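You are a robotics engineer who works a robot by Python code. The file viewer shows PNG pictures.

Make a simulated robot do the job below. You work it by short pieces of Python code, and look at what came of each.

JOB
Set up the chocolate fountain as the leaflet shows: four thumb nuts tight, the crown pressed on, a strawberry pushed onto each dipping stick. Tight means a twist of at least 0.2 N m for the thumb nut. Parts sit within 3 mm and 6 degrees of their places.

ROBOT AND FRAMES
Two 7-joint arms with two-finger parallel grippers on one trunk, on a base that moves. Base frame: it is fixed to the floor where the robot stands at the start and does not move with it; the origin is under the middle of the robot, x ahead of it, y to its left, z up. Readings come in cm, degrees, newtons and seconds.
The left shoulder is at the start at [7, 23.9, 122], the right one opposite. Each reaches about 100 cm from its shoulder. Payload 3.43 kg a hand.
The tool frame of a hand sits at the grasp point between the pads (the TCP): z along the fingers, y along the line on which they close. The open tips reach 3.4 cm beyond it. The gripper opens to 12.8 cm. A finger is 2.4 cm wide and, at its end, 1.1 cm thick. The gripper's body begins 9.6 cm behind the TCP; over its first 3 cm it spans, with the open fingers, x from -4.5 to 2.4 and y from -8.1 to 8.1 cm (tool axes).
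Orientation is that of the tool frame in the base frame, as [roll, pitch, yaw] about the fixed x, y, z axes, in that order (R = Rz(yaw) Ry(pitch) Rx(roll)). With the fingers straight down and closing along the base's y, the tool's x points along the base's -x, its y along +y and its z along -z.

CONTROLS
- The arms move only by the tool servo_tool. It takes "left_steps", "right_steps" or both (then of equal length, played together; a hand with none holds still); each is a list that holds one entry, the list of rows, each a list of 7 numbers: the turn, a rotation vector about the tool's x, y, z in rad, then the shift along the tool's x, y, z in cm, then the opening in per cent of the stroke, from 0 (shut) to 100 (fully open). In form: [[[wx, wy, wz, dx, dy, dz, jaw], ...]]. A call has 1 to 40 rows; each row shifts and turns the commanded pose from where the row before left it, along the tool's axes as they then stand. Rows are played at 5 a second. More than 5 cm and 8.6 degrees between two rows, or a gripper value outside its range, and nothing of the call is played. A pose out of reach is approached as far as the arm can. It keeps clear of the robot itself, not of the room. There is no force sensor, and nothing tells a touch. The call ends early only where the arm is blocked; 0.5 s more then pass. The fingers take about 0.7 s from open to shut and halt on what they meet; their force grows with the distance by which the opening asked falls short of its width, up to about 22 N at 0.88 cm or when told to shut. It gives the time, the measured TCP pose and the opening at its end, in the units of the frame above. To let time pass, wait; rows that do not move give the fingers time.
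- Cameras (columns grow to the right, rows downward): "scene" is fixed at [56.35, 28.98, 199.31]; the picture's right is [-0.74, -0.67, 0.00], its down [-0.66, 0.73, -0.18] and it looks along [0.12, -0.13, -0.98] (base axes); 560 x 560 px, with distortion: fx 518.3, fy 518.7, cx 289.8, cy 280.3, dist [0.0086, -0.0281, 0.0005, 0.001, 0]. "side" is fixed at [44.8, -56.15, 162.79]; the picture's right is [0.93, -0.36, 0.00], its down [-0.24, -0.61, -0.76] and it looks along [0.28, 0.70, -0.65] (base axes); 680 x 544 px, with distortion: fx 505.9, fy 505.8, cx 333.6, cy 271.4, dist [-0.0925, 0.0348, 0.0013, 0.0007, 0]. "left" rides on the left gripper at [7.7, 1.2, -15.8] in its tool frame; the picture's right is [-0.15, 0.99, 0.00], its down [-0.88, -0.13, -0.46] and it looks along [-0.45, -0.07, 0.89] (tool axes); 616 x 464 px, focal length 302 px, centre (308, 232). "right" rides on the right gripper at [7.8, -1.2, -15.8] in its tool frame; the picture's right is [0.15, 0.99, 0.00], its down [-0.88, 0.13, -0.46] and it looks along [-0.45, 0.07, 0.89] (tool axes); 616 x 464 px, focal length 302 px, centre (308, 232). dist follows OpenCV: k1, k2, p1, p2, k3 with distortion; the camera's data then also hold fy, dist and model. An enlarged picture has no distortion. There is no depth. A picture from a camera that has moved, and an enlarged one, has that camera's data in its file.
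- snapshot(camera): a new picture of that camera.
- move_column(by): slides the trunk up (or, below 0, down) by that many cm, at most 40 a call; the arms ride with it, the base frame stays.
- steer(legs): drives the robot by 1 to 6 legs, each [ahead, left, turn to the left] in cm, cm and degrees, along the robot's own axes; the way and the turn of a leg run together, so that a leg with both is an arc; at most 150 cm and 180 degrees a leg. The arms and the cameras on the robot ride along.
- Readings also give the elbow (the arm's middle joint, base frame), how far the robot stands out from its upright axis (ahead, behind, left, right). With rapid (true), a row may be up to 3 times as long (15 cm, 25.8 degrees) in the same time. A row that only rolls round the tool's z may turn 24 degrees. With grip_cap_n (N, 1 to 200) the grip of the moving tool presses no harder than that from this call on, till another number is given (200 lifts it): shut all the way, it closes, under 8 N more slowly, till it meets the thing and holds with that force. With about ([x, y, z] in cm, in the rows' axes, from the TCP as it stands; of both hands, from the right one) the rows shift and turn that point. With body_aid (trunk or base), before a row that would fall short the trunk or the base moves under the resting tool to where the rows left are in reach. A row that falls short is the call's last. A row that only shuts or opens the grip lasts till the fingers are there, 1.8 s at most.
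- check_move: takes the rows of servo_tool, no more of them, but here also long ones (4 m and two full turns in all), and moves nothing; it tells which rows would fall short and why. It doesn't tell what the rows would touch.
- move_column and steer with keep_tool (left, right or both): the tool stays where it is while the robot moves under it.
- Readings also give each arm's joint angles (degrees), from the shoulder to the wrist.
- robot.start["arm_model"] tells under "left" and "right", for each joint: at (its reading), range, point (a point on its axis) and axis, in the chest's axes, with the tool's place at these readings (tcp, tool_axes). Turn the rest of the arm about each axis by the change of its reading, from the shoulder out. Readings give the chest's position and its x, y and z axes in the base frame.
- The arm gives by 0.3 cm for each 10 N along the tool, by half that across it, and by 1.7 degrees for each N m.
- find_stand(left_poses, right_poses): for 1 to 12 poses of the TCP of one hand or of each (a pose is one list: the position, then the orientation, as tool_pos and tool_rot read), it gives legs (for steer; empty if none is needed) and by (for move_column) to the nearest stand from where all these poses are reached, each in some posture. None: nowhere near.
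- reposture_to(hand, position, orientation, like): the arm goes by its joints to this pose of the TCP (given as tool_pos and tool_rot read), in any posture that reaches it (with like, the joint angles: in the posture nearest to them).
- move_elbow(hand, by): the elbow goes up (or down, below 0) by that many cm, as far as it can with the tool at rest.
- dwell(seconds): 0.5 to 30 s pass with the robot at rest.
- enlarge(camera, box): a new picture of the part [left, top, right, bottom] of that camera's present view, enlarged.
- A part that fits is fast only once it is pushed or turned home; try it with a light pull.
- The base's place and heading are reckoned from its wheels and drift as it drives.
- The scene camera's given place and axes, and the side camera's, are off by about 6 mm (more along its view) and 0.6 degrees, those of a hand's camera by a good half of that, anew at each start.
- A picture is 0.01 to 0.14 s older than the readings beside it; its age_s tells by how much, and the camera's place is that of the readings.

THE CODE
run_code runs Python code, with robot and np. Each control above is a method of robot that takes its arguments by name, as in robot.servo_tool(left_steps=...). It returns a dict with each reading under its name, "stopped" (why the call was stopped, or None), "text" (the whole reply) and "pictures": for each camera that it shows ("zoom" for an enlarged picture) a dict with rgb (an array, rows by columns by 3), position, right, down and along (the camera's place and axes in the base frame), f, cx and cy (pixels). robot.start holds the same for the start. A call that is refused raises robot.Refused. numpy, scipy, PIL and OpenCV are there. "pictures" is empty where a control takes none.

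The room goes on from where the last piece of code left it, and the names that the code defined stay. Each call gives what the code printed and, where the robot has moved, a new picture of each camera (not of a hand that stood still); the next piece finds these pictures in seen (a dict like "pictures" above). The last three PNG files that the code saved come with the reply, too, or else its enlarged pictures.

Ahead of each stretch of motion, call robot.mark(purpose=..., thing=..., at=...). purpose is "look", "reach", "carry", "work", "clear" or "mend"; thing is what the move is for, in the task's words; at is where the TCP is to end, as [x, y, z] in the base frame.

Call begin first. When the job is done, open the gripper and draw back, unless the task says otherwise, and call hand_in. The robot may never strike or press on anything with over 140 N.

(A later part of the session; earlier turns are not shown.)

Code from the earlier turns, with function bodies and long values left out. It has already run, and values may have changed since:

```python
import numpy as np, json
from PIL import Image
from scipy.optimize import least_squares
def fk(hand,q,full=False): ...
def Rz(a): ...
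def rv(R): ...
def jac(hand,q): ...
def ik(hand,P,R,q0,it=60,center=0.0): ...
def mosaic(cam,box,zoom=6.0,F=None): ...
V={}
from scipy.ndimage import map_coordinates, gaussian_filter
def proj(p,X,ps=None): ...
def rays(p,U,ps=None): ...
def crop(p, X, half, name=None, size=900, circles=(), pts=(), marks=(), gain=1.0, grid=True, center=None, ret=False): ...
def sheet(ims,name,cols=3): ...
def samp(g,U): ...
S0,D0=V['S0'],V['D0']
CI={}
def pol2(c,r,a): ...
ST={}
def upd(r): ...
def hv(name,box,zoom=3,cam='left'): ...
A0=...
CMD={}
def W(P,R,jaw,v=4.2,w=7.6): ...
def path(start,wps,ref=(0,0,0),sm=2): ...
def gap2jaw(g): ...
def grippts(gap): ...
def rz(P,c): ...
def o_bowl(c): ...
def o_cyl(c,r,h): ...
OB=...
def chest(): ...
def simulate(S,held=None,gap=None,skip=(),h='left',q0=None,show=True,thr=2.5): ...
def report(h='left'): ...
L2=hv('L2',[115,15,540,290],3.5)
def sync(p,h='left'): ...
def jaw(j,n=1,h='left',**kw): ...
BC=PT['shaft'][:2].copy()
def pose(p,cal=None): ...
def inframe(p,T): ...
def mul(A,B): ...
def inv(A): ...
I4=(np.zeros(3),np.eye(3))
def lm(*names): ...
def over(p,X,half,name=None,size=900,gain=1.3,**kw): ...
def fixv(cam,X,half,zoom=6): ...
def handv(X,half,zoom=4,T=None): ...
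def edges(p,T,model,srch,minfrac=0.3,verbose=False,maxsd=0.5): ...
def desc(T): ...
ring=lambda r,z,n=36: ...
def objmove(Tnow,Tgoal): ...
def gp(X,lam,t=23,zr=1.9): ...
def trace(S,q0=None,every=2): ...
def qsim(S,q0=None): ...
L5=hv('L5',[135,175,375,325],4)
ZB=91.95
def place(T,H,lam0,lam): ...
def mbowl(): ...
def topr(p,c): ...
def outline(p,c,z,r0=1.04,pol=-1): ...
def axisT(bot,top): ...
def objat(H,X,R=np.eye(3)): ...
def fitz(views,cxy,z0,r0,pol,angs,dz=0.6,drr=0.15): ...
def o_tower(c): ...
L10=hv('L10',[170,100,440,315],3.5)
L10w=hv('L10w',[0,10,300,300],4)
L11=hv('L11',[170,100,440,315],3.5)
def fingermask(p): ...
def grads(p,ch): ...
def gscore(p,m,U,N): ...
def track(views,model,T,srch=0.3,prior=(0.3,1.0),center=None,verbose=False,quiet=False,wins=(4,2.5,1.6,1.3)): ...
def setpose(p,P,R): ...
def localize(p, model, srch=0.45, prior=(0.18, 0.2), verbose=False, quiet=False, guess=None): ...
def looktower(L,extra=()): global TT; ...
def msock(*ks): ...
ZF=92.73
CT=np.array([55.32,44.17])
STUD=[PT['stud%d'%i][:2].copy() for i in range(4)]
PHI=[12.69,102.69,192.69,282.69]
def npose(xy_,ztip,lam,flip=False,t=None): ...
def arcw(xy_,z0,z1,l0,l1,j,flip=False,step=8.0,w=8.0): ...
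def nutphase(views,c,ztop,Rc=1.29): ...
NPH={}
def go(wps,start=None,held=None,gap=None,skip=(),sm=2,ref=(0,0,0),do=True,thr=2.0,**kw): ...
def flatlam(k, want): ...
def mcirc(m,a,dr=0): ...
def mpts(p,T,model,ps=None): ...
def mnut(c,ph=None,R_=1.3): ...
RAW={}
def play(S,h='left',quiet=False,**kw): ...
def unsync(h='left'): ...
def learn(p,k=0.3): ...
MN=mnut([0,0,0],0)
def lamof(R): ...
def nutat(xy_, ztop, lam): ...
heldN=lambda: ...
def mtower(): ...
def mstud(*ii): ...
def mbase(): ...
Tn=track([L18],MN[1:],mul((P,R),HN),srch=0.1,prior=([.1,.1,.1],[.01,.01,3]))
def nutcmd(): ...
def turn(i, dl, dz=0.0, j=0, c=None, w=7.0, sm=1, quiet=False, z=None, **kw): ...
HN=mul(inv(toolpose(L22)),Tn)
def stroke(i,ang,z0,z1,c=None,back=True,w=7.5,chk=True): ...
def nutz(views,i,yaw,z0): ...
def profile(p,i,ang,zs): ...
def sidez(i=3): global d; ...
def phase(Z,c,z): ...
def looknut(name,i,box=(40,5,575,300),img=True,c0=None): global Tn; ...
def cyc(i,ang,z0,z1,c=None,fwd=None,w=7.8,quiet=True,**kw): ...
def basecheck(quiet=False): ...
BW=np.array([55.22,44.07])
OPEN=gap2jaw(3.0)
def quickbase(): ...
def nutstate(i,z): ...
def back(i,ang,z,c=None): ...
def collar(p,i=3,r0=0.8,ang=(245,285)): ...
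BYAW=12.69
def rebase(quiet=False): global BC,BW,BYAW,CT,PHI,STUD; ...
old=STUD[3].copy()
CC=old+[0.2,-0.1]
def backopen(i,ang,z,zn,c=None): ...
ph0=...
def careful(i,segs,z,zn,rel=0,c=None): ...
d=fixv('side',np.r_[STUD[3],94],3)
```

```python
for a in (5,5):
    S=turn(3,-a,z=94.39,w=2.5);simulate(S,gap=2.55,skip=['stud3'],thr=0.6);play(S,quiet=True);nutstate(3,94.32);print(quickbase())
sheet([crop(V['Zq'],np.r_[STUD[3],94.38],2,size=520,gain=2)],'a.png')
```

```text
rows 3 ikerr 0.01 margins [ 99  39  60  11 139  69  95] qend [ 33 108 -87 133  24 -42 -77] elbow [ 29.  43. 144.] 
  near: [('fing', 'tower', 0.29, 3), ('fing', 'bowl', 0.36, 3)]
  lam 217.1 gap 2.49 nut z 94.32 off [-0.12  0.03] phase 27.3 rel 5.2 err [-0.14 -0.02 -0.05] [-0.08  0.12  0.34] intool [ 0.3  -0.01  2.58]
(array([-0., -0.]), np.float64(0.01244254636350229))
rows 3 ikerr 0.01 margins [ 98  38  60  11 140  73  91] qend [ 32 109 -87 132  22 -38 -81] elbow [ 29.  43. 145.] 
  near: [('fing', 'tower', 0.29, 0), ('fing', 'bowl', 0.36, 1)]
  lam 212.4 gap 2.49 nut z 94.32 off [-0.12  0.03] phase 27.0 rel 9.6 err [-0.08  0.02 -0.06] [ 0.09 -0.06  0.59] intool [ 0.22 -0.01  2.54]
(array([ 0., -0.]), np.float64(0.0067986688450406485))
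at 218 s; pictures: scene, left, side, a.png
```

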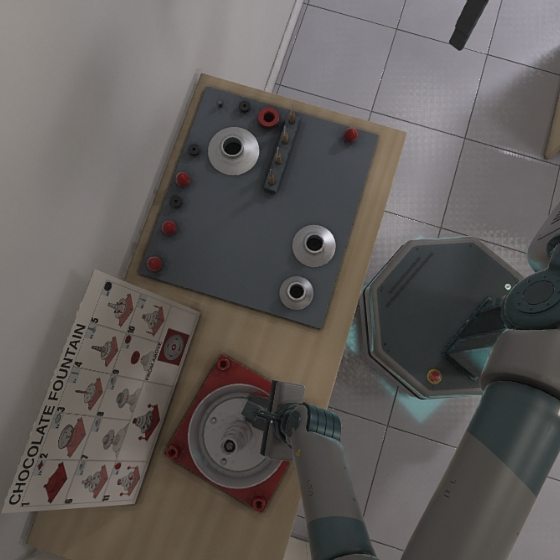

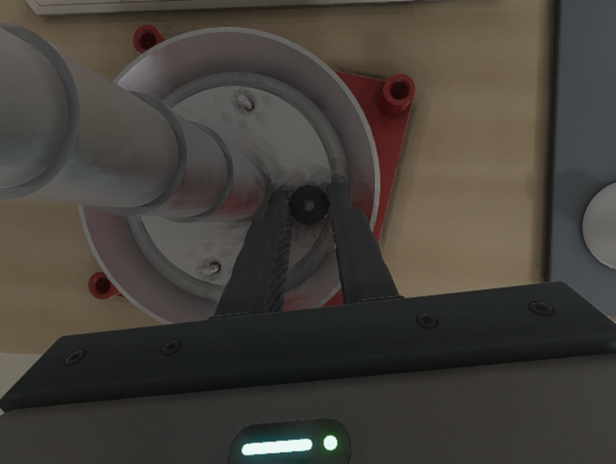

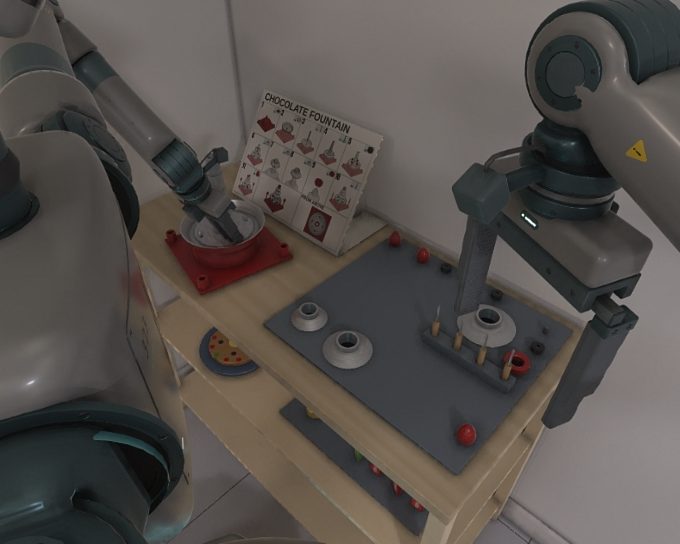

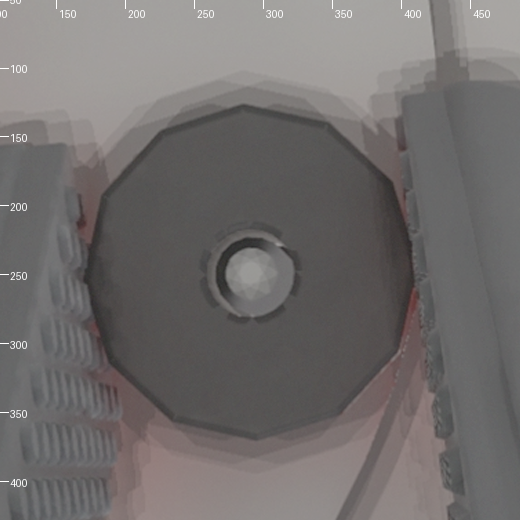

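```python
rebase()
L=hv('La',(40,5,575,300),3.5);Pa,Ra=localize(L,mbase(),guess=CMD['left'][0]);qa=np.array(ST['left_joint angles'])
robot.mark(purpose='clear',thing='thumb nut',at=(CMD['left'][0]+[0,-1,6]).round(1).tolist())
jaw(OPEN)
L=hv('Lb',(40,5,575,300),3.5);Pb,Rb=localize(L,mbase(),guess=CMD['left'][0]);qb=np.array(ST['left_joint angles'])
print('spring',Pb-Pa,np.degrees(rv(Rb@Ra.T)),'in tool axes',np.degrees(rv(Ra.T@Rb)),qb-qa)
nutstate(3,94.32)
print('BW-BC',BW-BC)
OB['nutS3']=o_cyl([*STUD[3],ZF],1.3,1.6);OB.pop('stud3')
sync(V['Lb']);RAW['left']=CMD['left'][:2]
P,R,_=CMD['left']
TN=24;REFN=np.array([-0.35,0,3.4])
for k in ('nut1','nut2','nut3'):
    sh=np.array([34.6,0.8]);want=np.degrees(np.arctan2(*(sh-CI[k][:2])[::-1]))%360;print(k,want,flatlam(k,want))
Image.new('RGB',(8,8)).save('a.png')
```

```text
base moved [0.01 0.  ] 0.03 bowl [ 0.07 -0.03] BC [55.26 44.17] yaw 12.50
track d [0.01 0.04 0.03] [ 0.03 -0.08 -0.08] sd [0.01 0.01 0.01 0.04 0.03 0.02] le:rim 66/0.22 le:rimI 60/0.33 le:FL 40/0.36 le:FLi 37/0.48 le:FR 43/0.28 le:FRi 38/0.63 le:NL 30/0.15 le:NLi 40/0.94
gap 2.99 None
track d [ 0.03 -0.02  0.05] [-0.02 -0.03 -0.05] sd [0.01 0.01 0.01 0.04 0.03 0.02] le:rim 65/0.19 le:rimI 58/0.38 le:FL 41/0.29 le:FLi 36/0.57 le:FR 45/0.24 le:FRi 39/0.59 le:NL 22/0.12 le:NLi 34/0.95
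spring [ 0.06  0.04 -0.02] [-0.08  0.08 -0.68] in tool axes [-0.31 -0.1   0.61] [-0.2  0.1  0.1 -0.2  0.1  0.6 -0.6]
  lam 212.4 gap 2.99 nut z 94.30 off [-0.01  0.01] phase 27.0 rel 9.6 err [ 0.11  0.03 -0.11] [0.14 0.26 0.11] intool [ 0.17 -0.02  2.48]
BW-BC [-0.01 -0.11]
sync [ 0.11  0.03 -0.1 ] [0.13 0.26 0.12]
nut1 193.6676087060352 191.0
nut2 183.34894484921367 171.0
nut3 170.61393995306668 159.0
at 218 s; pictures: scene, left, side, a.png
```

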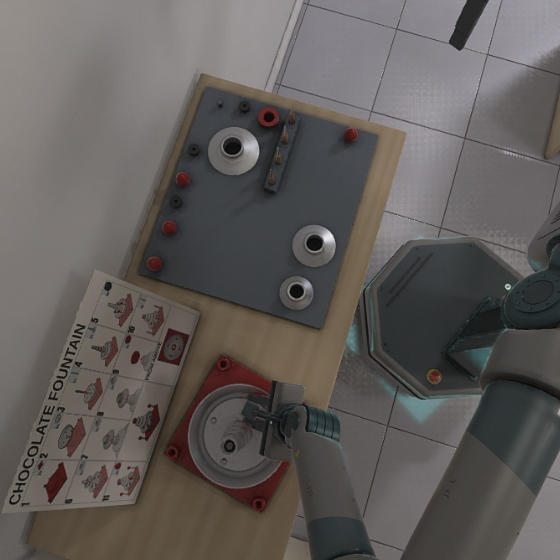

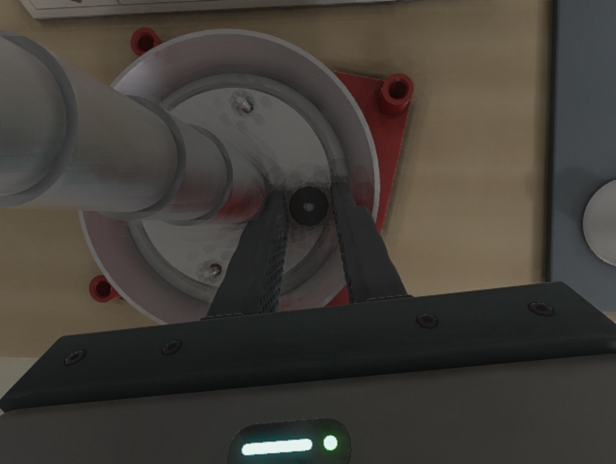

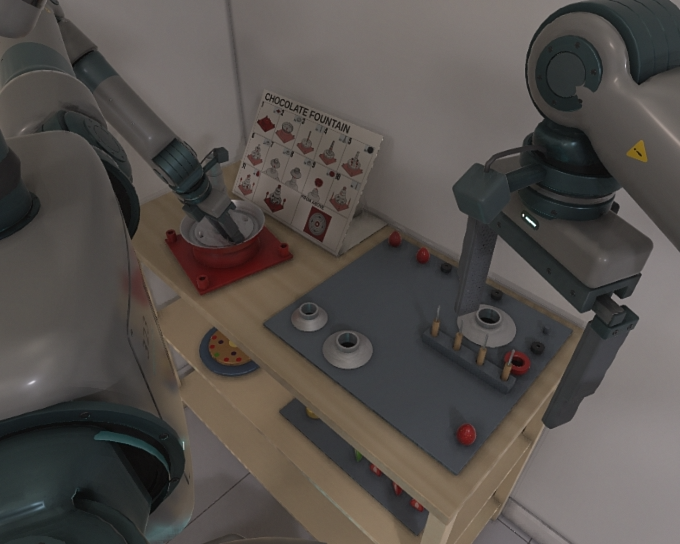

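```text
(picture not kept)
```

```python
def clear(S,held=None,gap=None,skip=(),i0=0,i1=None,Q=None):
    cp,cR=chest();best=(9,)
    for i in range(i0,len(S) if i1 is None else len(S)+i1):
        P,R,j=S[i];parts={k:v[::2]@R.T+P for k,v in grippts(max(j*.128,gap or 0)).items()}
        if held is not None: parts['held']=held@R.T+P
        X=np.vstack(list(parts.values()));A=None
        if Q is not None:
            Wp=fk('left',Q[i],True)[2]@cR.T+cp;A=np.vstack([np.linspace(Wp[1],Wp[3],10),np.linspace(Wp[3],Wp[5],10)[:-1]])
        for ok,f in OB.items():
            if ok in skip: continue
            d=f(X).min()
            if A is not None: d=min(d,f(A).min()-7.5)
            if d<best[0]: best=(d,ok,i)
    return best
def search(start,mk,n=40,qgoal=None,held=None,gap=None,skip=(),i0=4,i1=-4,need=1.5,ref=(0,0,0),seed=0,q0=None,sm=2,top=3):
    rg=np.random.default_rng(seed);C=[]
    for k in range(n):
        w=mk(rg if k else None);S=path(start,w,ref=ref,sm=sm);Q,bad,mm,sp=qsim(S,q0)
        if bad>0.1: continue
        c=len(S)*0.5+np.clip(np.array([15,12,15,5,15,8,15])-mm,0,None).sum()*2+np.clip(sp-11,0,None).sum()
        if qgoal is not None: c+=sum(wt*abs(Q[-1][j]-v) for j,v,wt in qgoal)
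        C.append((c,w,S,Q,mm,sp))
    C.sort(key=lambda t:t[0]);out=None
    for c,w,S,Q,mm,sp in C[:12]:
        cl=clear(S,held,gap,skip,i0,i1,Q)
        print('cost %.1f rows %d'%(c,len(S)-1),Q[-1].round().astype(int),mm.round().astype(int),sp.round().astype(int),cl)
        if cl[0]>=need: return w
    print('none of',len(C))
def rnd(rg,*s): return np.zeros(len(s)) if rg is None else rg.uniform(-1,1,len(s))*np.array(s)
def tow(X,lam,j,t=24,**k): return W(*npose(X,X[2],lam,t=t),j,**k)
P,R,_=CMD['left'];Pg,Rg=npose(CI['nut1'],87.5,191)
def mk(rg):
    a=rnd(rg,4,4,2,25,6,6,2,20)
    return [W(P+[0,-0.1,3],R,OPEN,v=1.6),tow(np.array([62,32,99.5])+a[:3],225+a[3],26),tow(np.array([80,20,98])+a[4:7],205+a[7],27),W(Pg+[-2,0,6.5],Rg,gap2jaw(3.6)),W(Pg+[0,0,4.5],Rg,gap2jaw(3.5),v=2.5),W(Pg+[0,0,2.0],Rg,gap2jaw(3.4),v=1.5)]
w=search(CMD['left'],mk,40,qgoal=[(2,-92,0.2)],i0=4,i1=-5)
S,q=go(w,do=False)
```

```text
cost 15.6 rows 19 [  54   47  -64   85   49  -69 -132] [ 97  36  60   7 114  26  40] [ 3  7  6  7  6 11  9] (np.float64(2.159963573753636), 'bowl', 4)
rows 19 ikerr 0.02 margins [ 97  36  60   7 114  26  40] qend [  54   47  -64   85   49  -69 -132] elbow [ 60.  31. 118.] 
  near: [('fing', 'bowl', 0.18, 0), ('fing', 'nutS3', 0.19, 1), ('fing', 'tower', 0.19, 0), ('fing', 'sb3', 0.53, 19), ('fing', 'nut1', 0.95, 19), ('fing', 'sb2', 1.23, 19), ('arm', 'tower', 4.71, 13)]
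every row is in reach
at 218 s; pictures: scene, side
```

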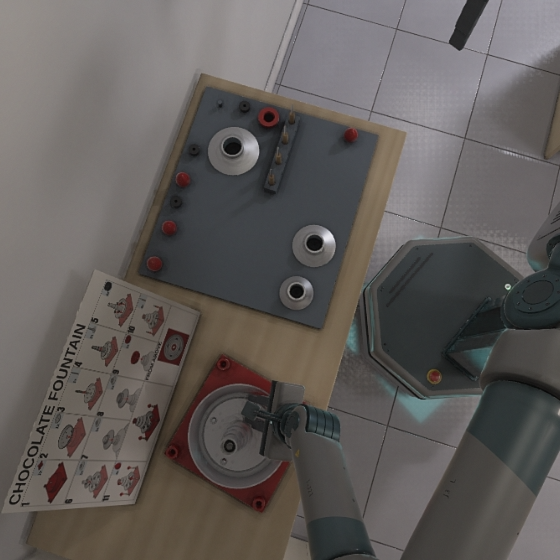

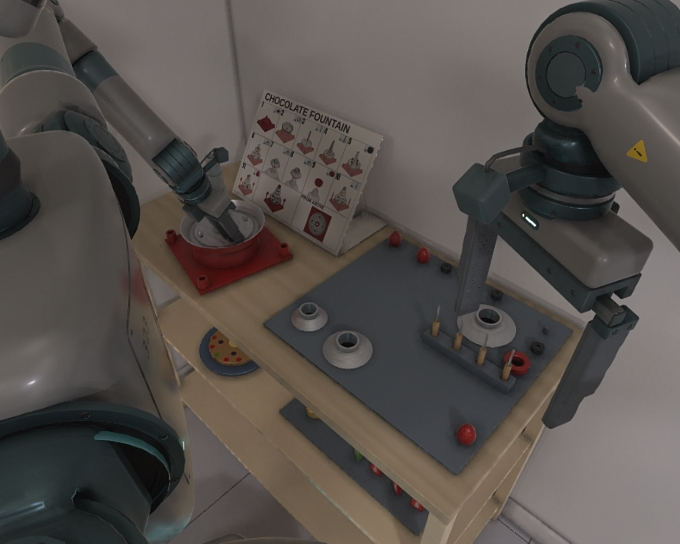

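```python
def redcontour(p,X,rad=2.6,n=90,thr=None):
    o,R=pose(p);u=proj(p,X)[0];s=p['f']/((np.array(X)-o)@R[:,2]);im=p['rgb'].astype(np.float32)
    k='_ratio'
    if k not in p: p[k]=gaussian_filter((im[...,0]-im[...,1])/(im[...,0]+im[...,1]+20),0.7)
    a=np.radians(np.linspace(0,360,n,endpoint=False));rs_=np.arange(0.5*s,rad*s*1.3,0.25);U=u+np.stack([np.cos(a)[:,None]*rs_,np.sin(a)[:,None]*rs_],-1)
    pr=samp(p[k],U);out=[]
    for i in range(n):
        hi=np.where(pr[i]>0.2)[0]
        if len(hi)==0: continue
        # last index of the first long red run
        brk=np.where(np.diff(hi)>0.25*s*4)[0];e=hi[brk[0]] if len(brk) else hi[-1]
        if e>=len(rs_)-12: continue
        g=-np.gradient(gaussian_filter(pr[i],2));lo=max(0,e-10);j=lo+g[lo:e+10].argmax();out.append(U[i,j])
    return np.array(out)
ZS=np.linspace(0,1,41)
def sprof(pr):
    # pr: height, radii at knots
    from scipy.interpolate import PchipInterpolator
    return pr[0]*ZS,PchipInterpolator([0,0.06,0.18,0.35,0.55,0.75,0.9,1.0],pr[1:])(ZS)
def silres(p,E,T,pr):
    o,d=rays(p,E);o=T[1].T@(o-T[0]);d=d@T[1];z,r=sprof(pr)
    t=(z[None]-o[2])/d[:,2:3];rho=np.hypot(o[0]+d[:,0:1]*t,o[1]+d[:,1:2]*t)
    return ((rho-r[None]).min(1))*np.abs(d[:,2])**0.5
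SBV={'sb1':[S0,D0,L2],'sb2':[S0,D0,L2,L10w],'sb3':[S0,D0,L10w,L5],'sb4':[S0,D0,L10,L11]}
SBE={k:[(p,redcontour(p,np.r_[A0[k][:2],88.5])) for p in vs] for k,vs in SBV.items()}
x0=np.r_[np.concatenate([A0[k][:2] for k in SBV]),4.1,0.7,1.15,1.5,1.6,1.45,1.05,0.6,0.15]
def f(x): return np.concatenate([silres(p,E,(np.r_[x[2*i:2*i+2],86.72],np.eye(3)),x[8:]) for i,k in enumerate(SBV) for p,E in SBE[k] if len(E)]+[(x[8:]-x0[8:])*0.05])
s=least_squares(f,x0,loss='cauchy',f_scale=0.03);print(s.x.round(2),np.median(np.abs(s.fun)))
SB={k:s.x[2*i:2*i+2].copy() for i,k in enumerate(SBV)};SPR=s.x[8:].copy()
def o_berry(c):
    z,r=sprof(SPR)
    def f(P):
        q=rz(P,c);d=np.hypot(q[:,0:1]-r[None],q[:,1:2]-z[None]).min(1);ins=(q[:,1]>0)&(q[:,1]<z[-1])&(q[:,0]<np.interp(q[:,1],z,r));return np.where(ins,-d,d)
    return f
for k in SB: OB[k]=o_berry([*SB[k],86.72])
z,r=sprof(SPR)
sheet([crop(p,np.r_[SB[k],88.7],3,size=330,pts=[E],circles=[np.r_[SB[k],86.72+zz,rr] for zz,rr in list(zip(z,r))[::10]],grid=False) for k in SBV for p,E in SBE[k][:3]],'a.png',6)
```

```text
[ 94.16  30.46  97.43  22.31 103.08  12.    81.49 -22.01   3.7    1.15   1.32   1.48   1.58   1.45   1.09   0.72   0.38] 0.01652065744934129
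Traceback (most recent call last):
  File "code89", line 38, in <module>
    sheet([crop(p,np.r_[SB[k],88.7],3,size=330,pts=[E],circles=[np.r_[SB[k],86.72+zz,rr] for zz,rr in list(zip(z,r))[::10]],grid=False) for k in SBV for p,E in SBE[k][:3]],'a.png',6)
           ~~~~^^^^^^^^^^^^^^^^^^^^^^^^^^^^^^^^^^^^^^^^^^^^^^^^^^^^^^^^^^^^^^^^^^^^^^^^^^^^^^^^^^^^^^^^^^^^^^^^^^^^^^^^^^^^^^^^^^^^^^^^
  File "code13", line 39, in crop
    for q in T(U): d.ellipse([q[0]-1,q[1]-1,q[0]+1,q[1]+1],fill=(255,255,0))
             ~^^^
  File "code13", line 35, in <lambda>
    im=Image.fromarray(im);d=ImageDraw.Draw(im);T=lambda U:(np.atleast_2d(U)-u)*s+size/2
                                                            ~~~~~~~~~~~~~~~~^~
ValueError: operands could not be broadcast together with shapes (1,0) (2,)
at 218 s; pictures: none, as the robot has not moved
```

```python
sheet([crop(p,np.r_[SB[k],88.7],2.8,size=330,pts=[E] if len(E) else [],circles=[np.r_[SB[k],86.72+zz,rr] for zz,rr in list(zip(z,r))[::10]],grid=False) for k in SBV for p,E in SBE[k][:3]],'a.png',6)
for k in SBV: print(k,[round(float(np.median(np.abs(silres(p,E,(np.r_[SB[k],86.72],np.eye(3)),SPR)))),3) for p,E in SBE[k] if len(E)])
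S=path((Pg+[0,0,2],Rg,gap2jaw(3.3)),[W(Pg,Rg,gap2jaw(3.1),v=1)]);simulate(S,q0=q,thr=1.2);
```

```text
sb1 [0.013, 0.014]
sb2 [0.018, 0.015, 0.014, 0.018]
sb3 [0.017, 0.013, 0.013, 0.029]
sb4 [0.022, 0.027, 0.012, 0.021]
rows 4 ikerr 0.01 margins [116  69  83  59 115  46  40] qend [  52   46  -64   83   48  -67 -132] elbow [ 60.  30. 117.] 
  near: [('fing', 'nut1', 0.19, 4), ('fing', 'tray', 0.39, 4), ('fing', 'sb3', 1.02, 4)]
at 218 s; pictures: a.png
```

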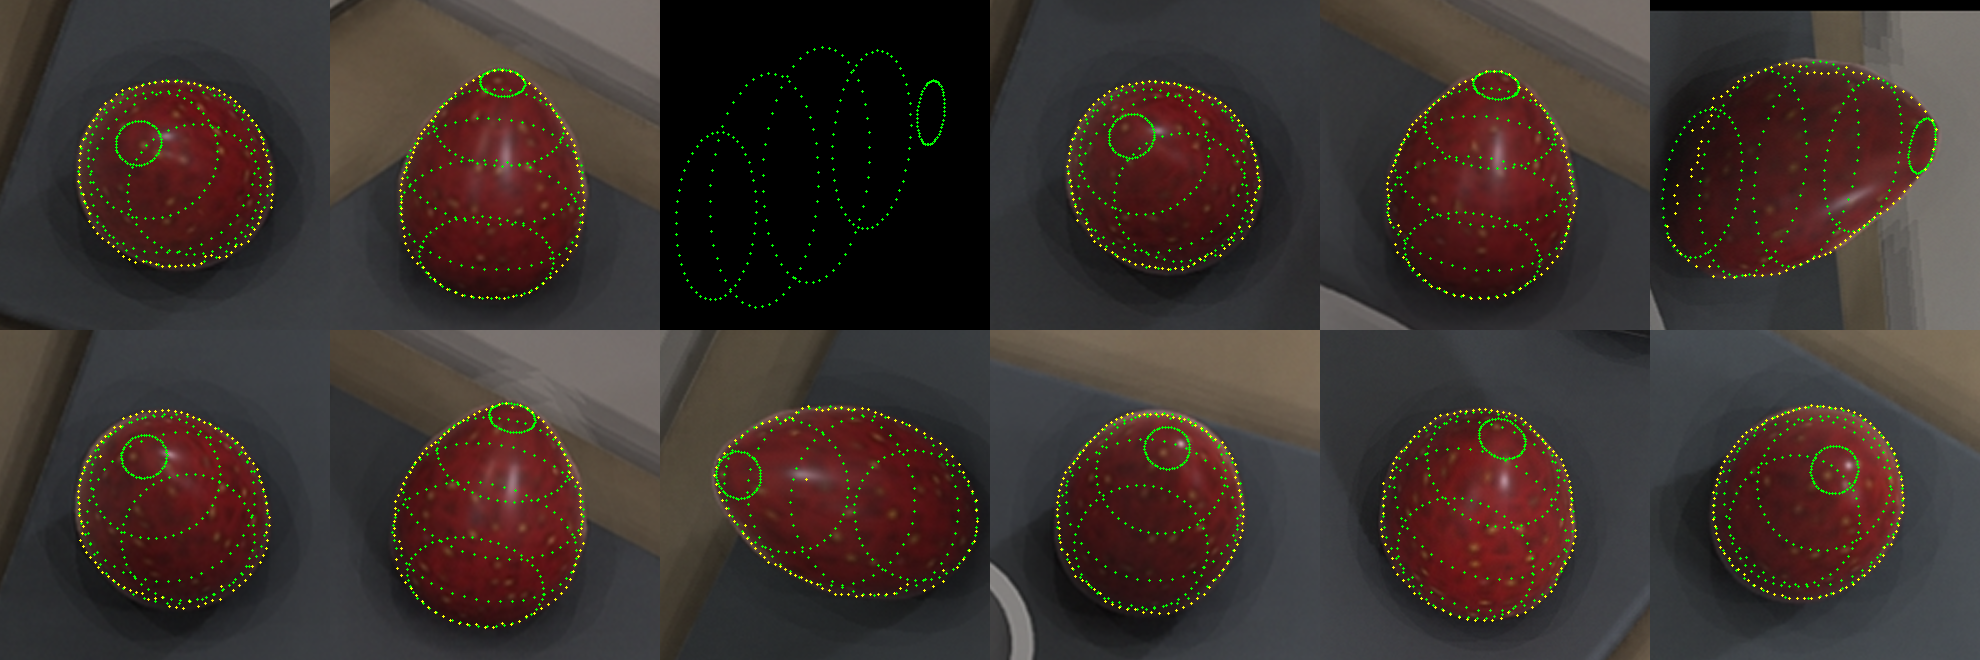

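```python
def around(l,r=8.0,z=99.0,phi=None,j=0,**k):
    a=l if phi is None else phi
    return tow(np.r_[pol2(BC,r,a),z],l,j,**k)
def carry_far(P,R,i,l_end,rg,zh=95.4):
    a=rnd(rg,5,5,1.5,20,3,3,20)
    w=[W(P+[0,0,3.5],R,0,v=2),W(P+[-4,-0.5,7],R,0),tow(np.array([80,20,98])+a[:3],235+a[3],0),tow(np.array([67,35,99])+np.r_[a[4:6],0],315+a[6],0)]
    for l in np.arange(350,l_end-15,25): w.append(around(l,8.2,98.2,phi=min(l-5,PHI[i]+360)))
    w+=[tow(np.r_[STUD[i],zh+1.5],l_end,0,v=2.5),tow(np.r_[STUD[i],zh],l_end,0,v=0.8)]
    return w
qpre=qsim(S,q)[0][-1]
w2=search((Pg,Rg,0.),lambda rg:carry_far(Pg,Rg,1,462,rg),12,q0=qpre,gap=2.5,skip=['nut1','stud1'],i0=4,i1=-3,need=1.0)
S2=path((Pg,Rg,0.),w2);q2=simulate(S2,q0=qpre,gap=2.5,skip=['nut1'],thr=1.5)
for c in range(3):
    S3=path((*npose(STUD[1],93.6,42),OPEN),arcw(STUD[1],93.6,93.6,42,162,OPEN)+arcw(STUD[1],93.6,93.6,162,42,OPEN),sm=0)
    if c==0: q2=qsim(path(S2[-1],arcw(STUD[1],95,93.6,102,42,0)),q2)[0][-1]
    q2=simulate(S3,q0=q2,skip=['stud1'],thr=1)
```

```text
cost 23.6 rows 44 [ 20 104 -71  79 147 -58  50] [86 42 76 18 17  7 40] [3 4 5 7 7 6 8] (np.float64(2.1311091285273718), 'tower', 41)
rows 44 ikerr 0.00 margins [86 42 76 18 17  7 40] qend [ 20 104 -71  79 147 -58  50] elbow [ 33.  43. 143.] 
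  near: [('fing', 'tray', 0.39, 0), ('fing', 'sb3', 1.31, 0), ('fing', 'stud1', 1.49, 44)]
rows 30 ikerr 0.00 margins [84 36 57 46  1 34 81] qend [ 39  93 -72  76 110 -81  19] elbow [ 36.  44. 135.] 
  near: [('fing', 'bowl', 0.27, 0), ('fing', 'tower', 0.41, 0)]
rows 30 ikerr 0.00 margins [96 36 56 46  3 34 80] qend [ 39  93 -72  76 110 -81  19] elbow [ 36.  44. 135.] 
  near: [('fing', 'bowl', 0.27, 0), ('fing', 'tower', 0.41, 0)]
rows 30 ikerr 0.00 margins [96 36 56 46  3 34 80] qend [ 40  93 -73  76 110 -81  19] elbow [ 36.  44. 135.] 
  near: [('fing', 'bowl', 0.27, 0), ('fing', 'tower', 0.41, 0)]
at 218 s; pictures: none, as the robot has not moved
```

```python
P,R,_=CMD['left']
def mk(rg):
    a=rnd(rg,5,5,2,35,7,7,2,30,12,12)
    return [W(P+[0,-0.1,3],R,OPEN,v=1.6),tow(np.array([62,31,99.5])+a[:3],215+a[3],26,t=26+a[8]),tow(np.array([78,20,98])+a[4:7],205+a[7],27,t=26+a[9]),W(Pg+[-2,0,6.5],Rg,gap2jaw(3.6)),W(Pg+[0,0,4.5],Rg,gap2jaw(3.5),v=2.5),W(Pg+[0,0,2.0],Rg,gap2jaw(3.4),v=1.5)]
w=search(CMD['left'],mk,150,qgoal=[(2,-92,0.8)],i0=4,i1=-5)
S,q=go(w,do=False)
for ww in w: print(ww['P'].round(1),round(lamof(ww['R'])),round(np.degrees(np.arccos(-ww['R'][2,2]))))
```

```text
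cost 28.0 rows 22 [  58   48  -71   85   51  -66 -129] [ 98  36  60   7 112  22  43] [ 2  6  3  5  4 11  9] (np.float64(1.776688946741444), 'bowl', 4)
rows 22 ikerr 0.01 margins [ 98  36  60   7 112  22  43] qend [  58   48  -71   85   51  -66 -129] elbow [ 61.  31. 120.] 
  near: [('fing', 'bowl', 0.18, 0), ('fing', 'nutS3', 0.19, 1), ('fing', 'tower', 0.19, 0), ('fing', 'nut1', 0.95, 22), ('fing', 'sb3', 1.44, 22)]
every row is in reach
[55.5 37.8 99.5] 212 25
[ 65.4  34.2 100.5] 240 35
[83.8 25.1 99.6] 233 34
[97.5 16.6 97.2] 191 24
[99.5 16.6 95.2] 191 24
[99.5 16.6 92.7] 191 24
at 218 s; pictures: scene, side
```

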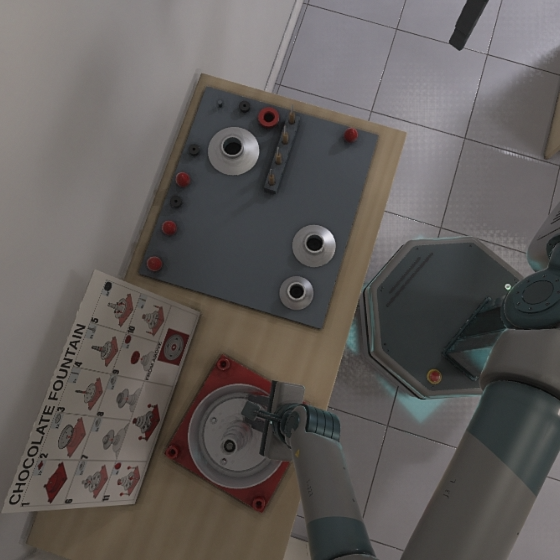

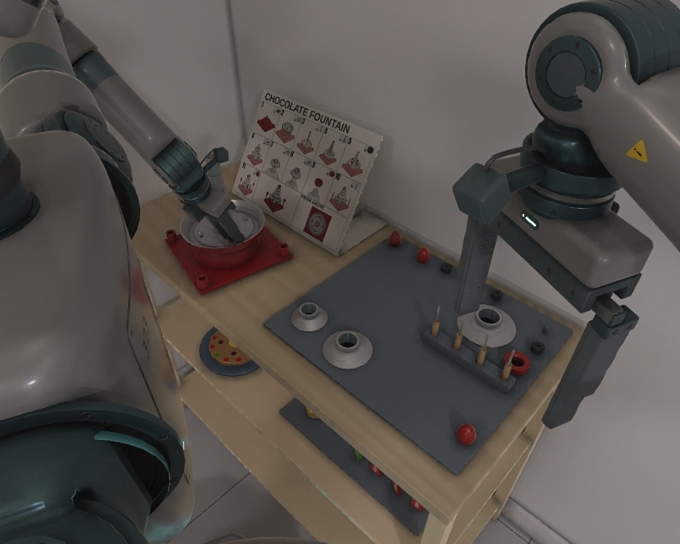

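```python
def elbow_sim(q,by):
    q=np.array(q,float);P0,R0,pts,J=jac('left',q);z0=pts[3][2]
    for k in range(400):
        p,r,pts,J=jac('left',q)
        if (pts[3][2]-z0-by)*np.sign(by)>=0: break
        n=np.linalg.svd(J)[2][-1];dz=fk('left',q+n*0.5,True)[2][3][2]-pts[3][2];q=q+n*0.7*np.sign(dz*by);q,_,_=ik('left',P0,R0,q)
    return q
def mk(rg):
    a=rnd(rg,4,4,2,25,6,6,2,20)
    return [W(P+[0,-0.1,3],R,OPEN,v=1.6),tow(np.array([62,32,99.5])+a[:3],225+a[3],26),tow(np.array([80,20,98])+a[4:7],205+a[7],27),W(Pg+[-2,0,6.5],Rg,gap2jaw(3.6)),W(Pg+[0,0,4.5],Rg,gap2jaw(3.5),v=2.5),W(Pg+[0,0,2.0],Rg,gap2jaw(3.4),v=1.5)]
w=search(CMD['left'],mk,40,qgoal=[(2,-92,0.2)],i0=4,i1=-5);S=path(CMD['left'],w);q=qsim(S)[0][-1]
for by in (8,13,18):
    q1=elbow_sim(q,by);print('== by',by,q1.round())
    S2=path((Pg,Rg,0.),carry_far(Pg,Rg,1,462,None));Q,bad,mm,sp=qsim(S2,q1);print(' carry',round(bad,1),Q[-1].round(),mm.round(),sp.round(),clear(S2,None,2.5,['nut1','stud1'],4,-3,Q))
    q2=qsim(path(S2[-1],arcw(STUD[1],95,93.6,102,162,0)),Q[-1])[0][-1]
    S3=path((*npose(STUD[1],93.6,162),OPEN),arcw(STUD[1],93.6,93.6,162,42,OPEN)+arcw(STUD[1],93.6,93.6,42,162,OPEN),sm=0)
    for c in range(3): Q,bad,mm,sp=qsim(S3,q2);q2=Q[-1]
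    print(' strokes',round(bad,1),Q[15].round(),q2.round(),mm.round(),sp.round())
```

```text
cost 15.6 rows 19 [  54   47  -64   85   49  -69 -132] [ 97  36  60   7 114  26  40] [ 3  7  6  7  6 11  9] (np.float64(2.159963573753636), 'bowl', 4)
== by 8 [  73.   49.  -96.   85.   58.  -56. -121.]
 carry 0.0 [ 61. 103. -98.  79. 130. -66.  60.] [94. 44. 49. 21. 34. 14. 51.] [ 2.  3.  2.  7.  3.  5. 10.] (np.float64(2.1310445882336153), 'tower', 40)
 strokes 0.0 [ 67.  93. -98.  76. 108. -83.  20.] [  54.  112. -103.   98.  133.  -28.  114.] [103.  35.  42.  46.  29.  32.  58.] [4. 2. 2. 3. 3. 6. 9.]
== by 13 [  84.   47. -115.   85.   63.  -47. -115.]
 carry 0.0 [  85.  104. -113.   79.  121.  -72.   65.] [79. 42. 32. 21. 43. 19. 57.] [ 2.  3.  1.  7.  3.  5. 10.] (np.float64(2.1310445882336153), 'tower', 40)
 strokes 0.0 [  88.   93. -117.   76.  107.  -84.   20.] [  77.  115. -113.   98.  114.  -38.  127.] [82. 32. 29. 46. 42. 31. 45.] [ 3.  2.  1.  3.  3.  5. 11.]
== by 18 [  95.   42. -135.   85.   68.  -37. -108.]
 carry 0.0 [ 110.  108. -125.   79.  110.  -81.   70.] [60. 38. 11. 21. 51. 24. 64.] [ 3.  4.  2.  7.  4.  6. 10.] (np.float64(2.1310445882336153), 'tower', 40)
 strokes 0.0 [ 111.   94. -137.   76.  104.  -86.   21.] [ 104.  122. -121.   98.   97.  -55.  134.] [58. 25. 10. 46. 53. 29. 38.] [ 1.  2.  2.  3.  4.  4. 10.]
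at 218 s; pictures: none, as the robot has not moved
```

```python
robot.mark(purpose='reach',thing='thumb nut',at=Pg.round(1).tolist())
S,q=go(w)
r=upd(robot.move_elbow(hand='left',by=11));print(r['stopped']);report()
L28=hv('L28',[120,60,560,320],3.5)
sheet([over(L28,CI['nut1'][:3],10,size=800)],'a.png')
```

```text
rows 19 ikerr 0.02 margins [ 97  36  60   7 114  26  40] qend [  54   47  -64   85   49  -69 -132] elbow [ 60.  31. 118.] 
  near: [('fing', 'bowl', 0.18, 0), ('fing', 'nutS3', 0.19, 1), ('fing', 'tower', 0.19, 0), ('fing', 'nut1', 0.95, 19), ('fing', 'sb3', 1.44, 19), ('arm', 'tower', 4.71, 13)]
every row is in reach
t 222.6 cmd [99.54 16.64 92.75] read-cmd [ 0.3   0.08 -0.17] [0.1  0.43 0.18] cam-cmd [ 0.4   0.17 -0.28] [0.06 0.35 0.08] gap 3.53 
  q [55.1, 47.8, -66.6, 85.1, 49.9, -68.2, -131.2] elbow [60.67, 30.58, 118.95] chest [28.02, -22.93, 135.48]
None
t 224.5 cmd [99.54 16.64 92.75] read-cmd [ 0.27  0.09 -0.12] [0.03 0.31 0.14] cam-cmd [ 0.34  0.14 -0.11] [-0.02  0.29  0.02] gap 3.53 
  q [80.7, 48.4, -109.2, 85.1, 61.7, -50.1, -117.0] elbow [64.61, 31.38, 130.11] chest [28.2, -22.91, 135.86]
at 224 s; pictures: scene, left, side, a.png
```

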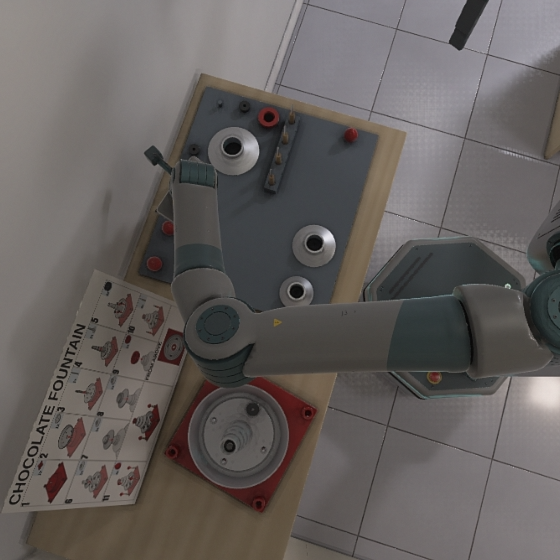

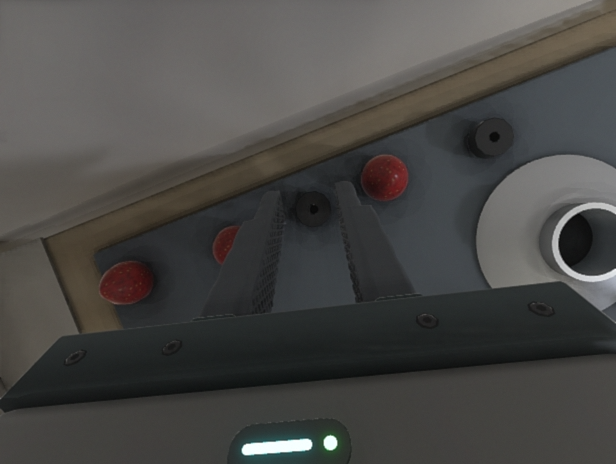

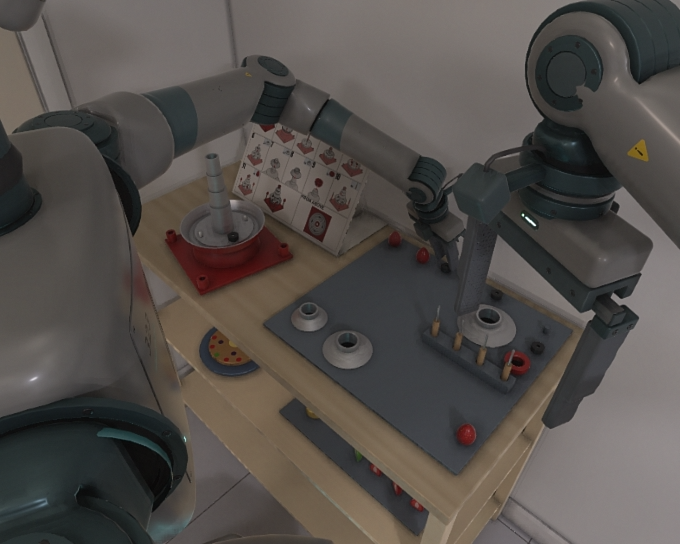

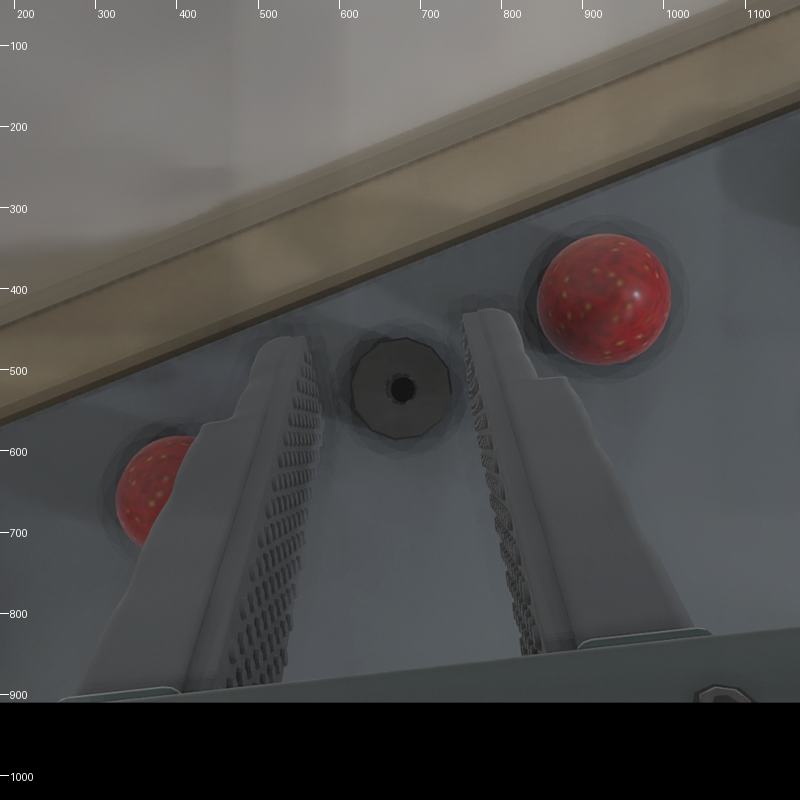

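```python
TRAYLM={'nut1':mnut(CI['nut1'],NPH['nut1']),'nut2':mnut(CI['nut2'],NPH['nut2']),'nut3':mnut(CI['nut3'],NPH['nut3']),'tL':lm('tL_I','tL_B'),'cr':lm('cr_O'),'tM':lm('tM_I','tM_B'),'tS':lm('tS_I','tS_B')}
def traylm(skip=()): return [m for k,v in TRAYLM.items() if k not in skip for m in v]
def picknut(k,box):
    global HN,Tn
    L=hv('Lp',box,3.5);P,R=localize(L,traylm(),guess=CMD['left'][0],prior=(0.15,0.15));learn(L,0.6)
    T=track([L],MN[1:],(CI[k][:3],Rz(NPH[k])),srch=0.1,prior=([.1,.1,.02],[.01,.01,5]));print(desc(T));sync(L)
    f=np.degrees(np.arctan2(T[1][1,0],T[1][0,0]))+15;lam=f+30*np.round((lamof(R)-f)/30)
    Pg,Rg=npose(T[0],87.55,lam)
    S=path(CMD['left'],[W(Pg,Rg,gap2jaw(3.1),v=0.7)]);simulate(S,thr=1);play(S,quiet=True);jaw(0,2)
    TRAYLM.pop(k);OB.pop(k)
    L=hv('Lp2',box,3.5);P,R=localize(L,traylm(),guess=CMD['left'][0],prior=(0.12,0.12));learn(L,0.4)
    Tn=track([L],MN[1:],T,srch=0.2,prior=([.2,.2,.1],[.01,.01,5]));print(desc(Tn))
    HN=mul(inv((P,R)),Tn);print('nut top in tool',HN[0]);over(L,Tn[0],3,'a.png',size=500,gain=2)
picknut('nut1',[250,100,616,300])
```

```text
track d [-0.01 -0.14  0.08] [-0.14  0.02 -0.09] sd [0.01 0.01 0.02 0.08 0.06 0.01] le:hole 62/0.20 le:poly 81/0.27 le:tL_I 41/0.20 le:tL_B 51/0.20
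actual-raw [ 0.07  0.14 -0.16] [0.14 0.28 0.18]
track d [0. 0. 0.] [0.   0.   1.47] sd [0.   0.   0.02 0.01 0.01 1.07] le:poly 45/0.09
[100.59  16.85  88.35] tilt [ 0. -0.] yaw 27.47
sync [ 0.07  0.14 -0.16] [0.14 0.28 0.18]
rows 5 ikerr 0.00 margins [ 90  70  38  60 102  65  55] qend [  79   47 -109   83   60  -49 -115] elbow [ 65.  30. 129.] 
  near: [('fing', 'nut1', 0.19, 5), ('fing', 'tray', 0.44, 5)]
gap 2.46 None
track d [-0.02 -0.02  0.01] [-0.03  0.01 -0.1 ] sd [0.02 0.01 0.03 0.1  0.07 0.05] le:hole 40/0.19 le:poly 30/0.42 le:tL_I 29/0.13 le:tL_B 44/0.23
actual-raw [ 0.07  0.04 -0.07] [-0.14  0.1  -0.2 ]
track d [-0.02 -0.03 -0.03] [-0.   -0.   -0.13] sd [0.   0.   0.04 0.01 0.01 1.02] le:poly 36/0.11
[100.57  16.82  88.31] tilt [-0. -0.] yaw 27.34
nut top in tool [-0.09 -0.01  2.66]
at 227 s; pictures: scene, left, side, a.png
```

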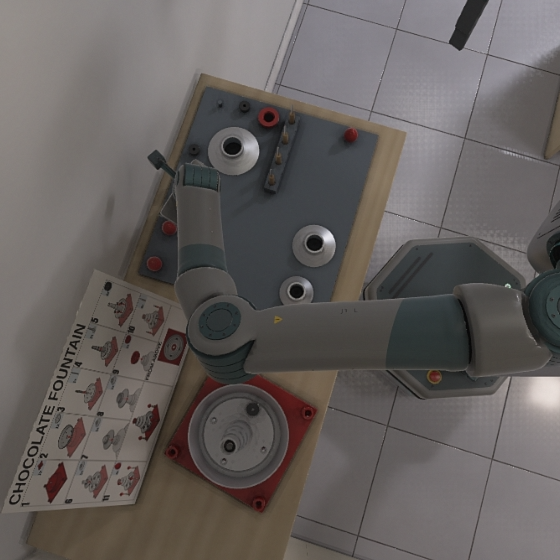

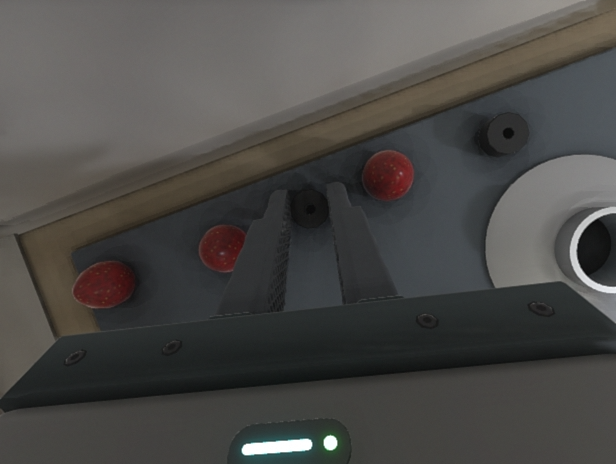

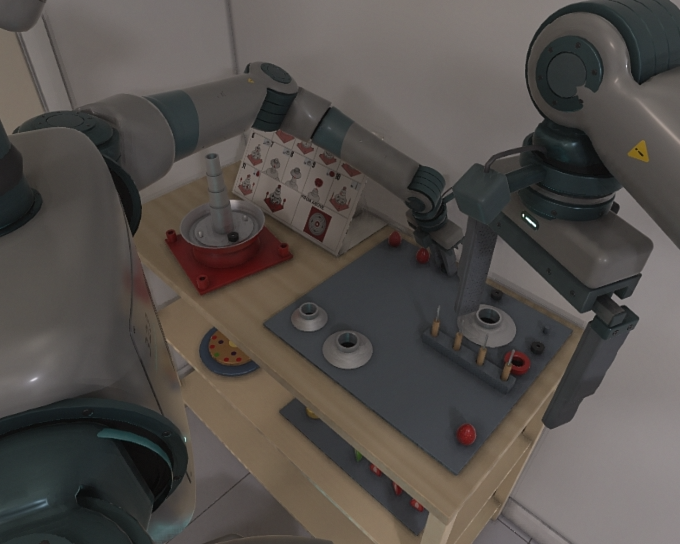

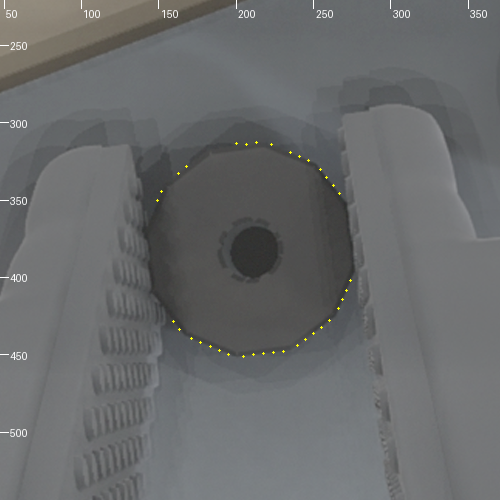

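```python
def nw(X,lam,**k): return W(*nutat(X,X[2],lam),0,**{'w':8.4,**k})
def carry_far(P,R,i,l_end,rg,zh=96.15):
    a=rnd(rg,5,5,1.5,15,3,3,15);X0=P+R@HN[0];l0=lamof(R)
    w=[nw(X0+[0,0,3.5],l0,v=2.2),nw(X0+[-4,-0.5,7],l0+10),nw(np.array([80,20,99])+a[:3],245+a[3]),nw(np.array([67,35,99.5])+np.r_[a[4:6],0],315+a[6])]
    for l in np.arange(350,l_end-28,25): w.append(nw(np.r_[pol2(BC,8.0,min(l+3,PHI[i]+360)),98.6],l))
    w+=[nw(np.r_[STUD[i],zh+1.6],l_end-12,v=2.5),nw(np.r_[STUD[i],zh],l_end,v=0.9)]
    return w
P,R,_=unsync()
w=search(CMD['left'],lambda rg:carry_far(P,R,1,448,rg),12,held=heldN(),gap=2.5,skip=['stud1'],i0=4,i1=-3,need=1.0,ref=HN[0])
robot.mark(purpose='carry',thing='thumb nut',at=np.r_[STUD[1],97].round(1).tolist())
S,q=go(w,held=heldN(),gap=2.5,ref=HN[0])
L29=looknut('L29',1);learn(L29,0.5)
```

```text
cost 18.0 rows 35 [  76  101 -107   76  122  -74   52] [85 46 38 23 42 18 57] [ 2  3  1  7  3  6 11] (np.float64(1.3752463700348927), 'tower', 32)
rows 35 ikerr 0.00 margins [85 46 38 23 42 18 57] qend [  76  101 -107   76  122  -74   52] elbow [ 30.  44. 136.] 
  near: [('held', 'tray', -0.0, 0), ('fing', 'tray', 0.47, 0), ('held', 'stud1', 0.64, 35), ('fing', 'sb3', 1.31, 0), ('fing', 'tower', 1.38, 32), ('fing', 'stud1', 1.44, 35), ('held', 'tower', 1.83, 35), ('fing', 'sb2', 1.91, 0)]
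every row is in reach
t 234.2 cmd [54.04 50.83 98.62] read-cmd [0.04 0.03 0.05] [ 0.06 -0.2   0.06] cam-cmd [ 0.1  -0.08  0.02] [ 0.05 -0.17 -0.05] gap 2.46 
  q [75.5, 101.2, -106.0, 77.0, 122.0, -74.4, 52.7] elbow [29.01, 43.65, 136.27] chest [27.99, -22.69, 135.53]
tool-cmd [-0.18 -0.13 -0.02] [-0.03 -0.19  0.01] lam 88.4 gap 2.46
nut [53.84 49.71 96.08] off [-0.17 -0.12] phase 13.6 flat vs pads 0.1 in tool [-0.13 -0.    2.71]
actual-raw [-0.18 -0.13 -0.02] [-0.03 -0.19  0.01]
at 234 s; pictures: scene, left, side, a.png
```

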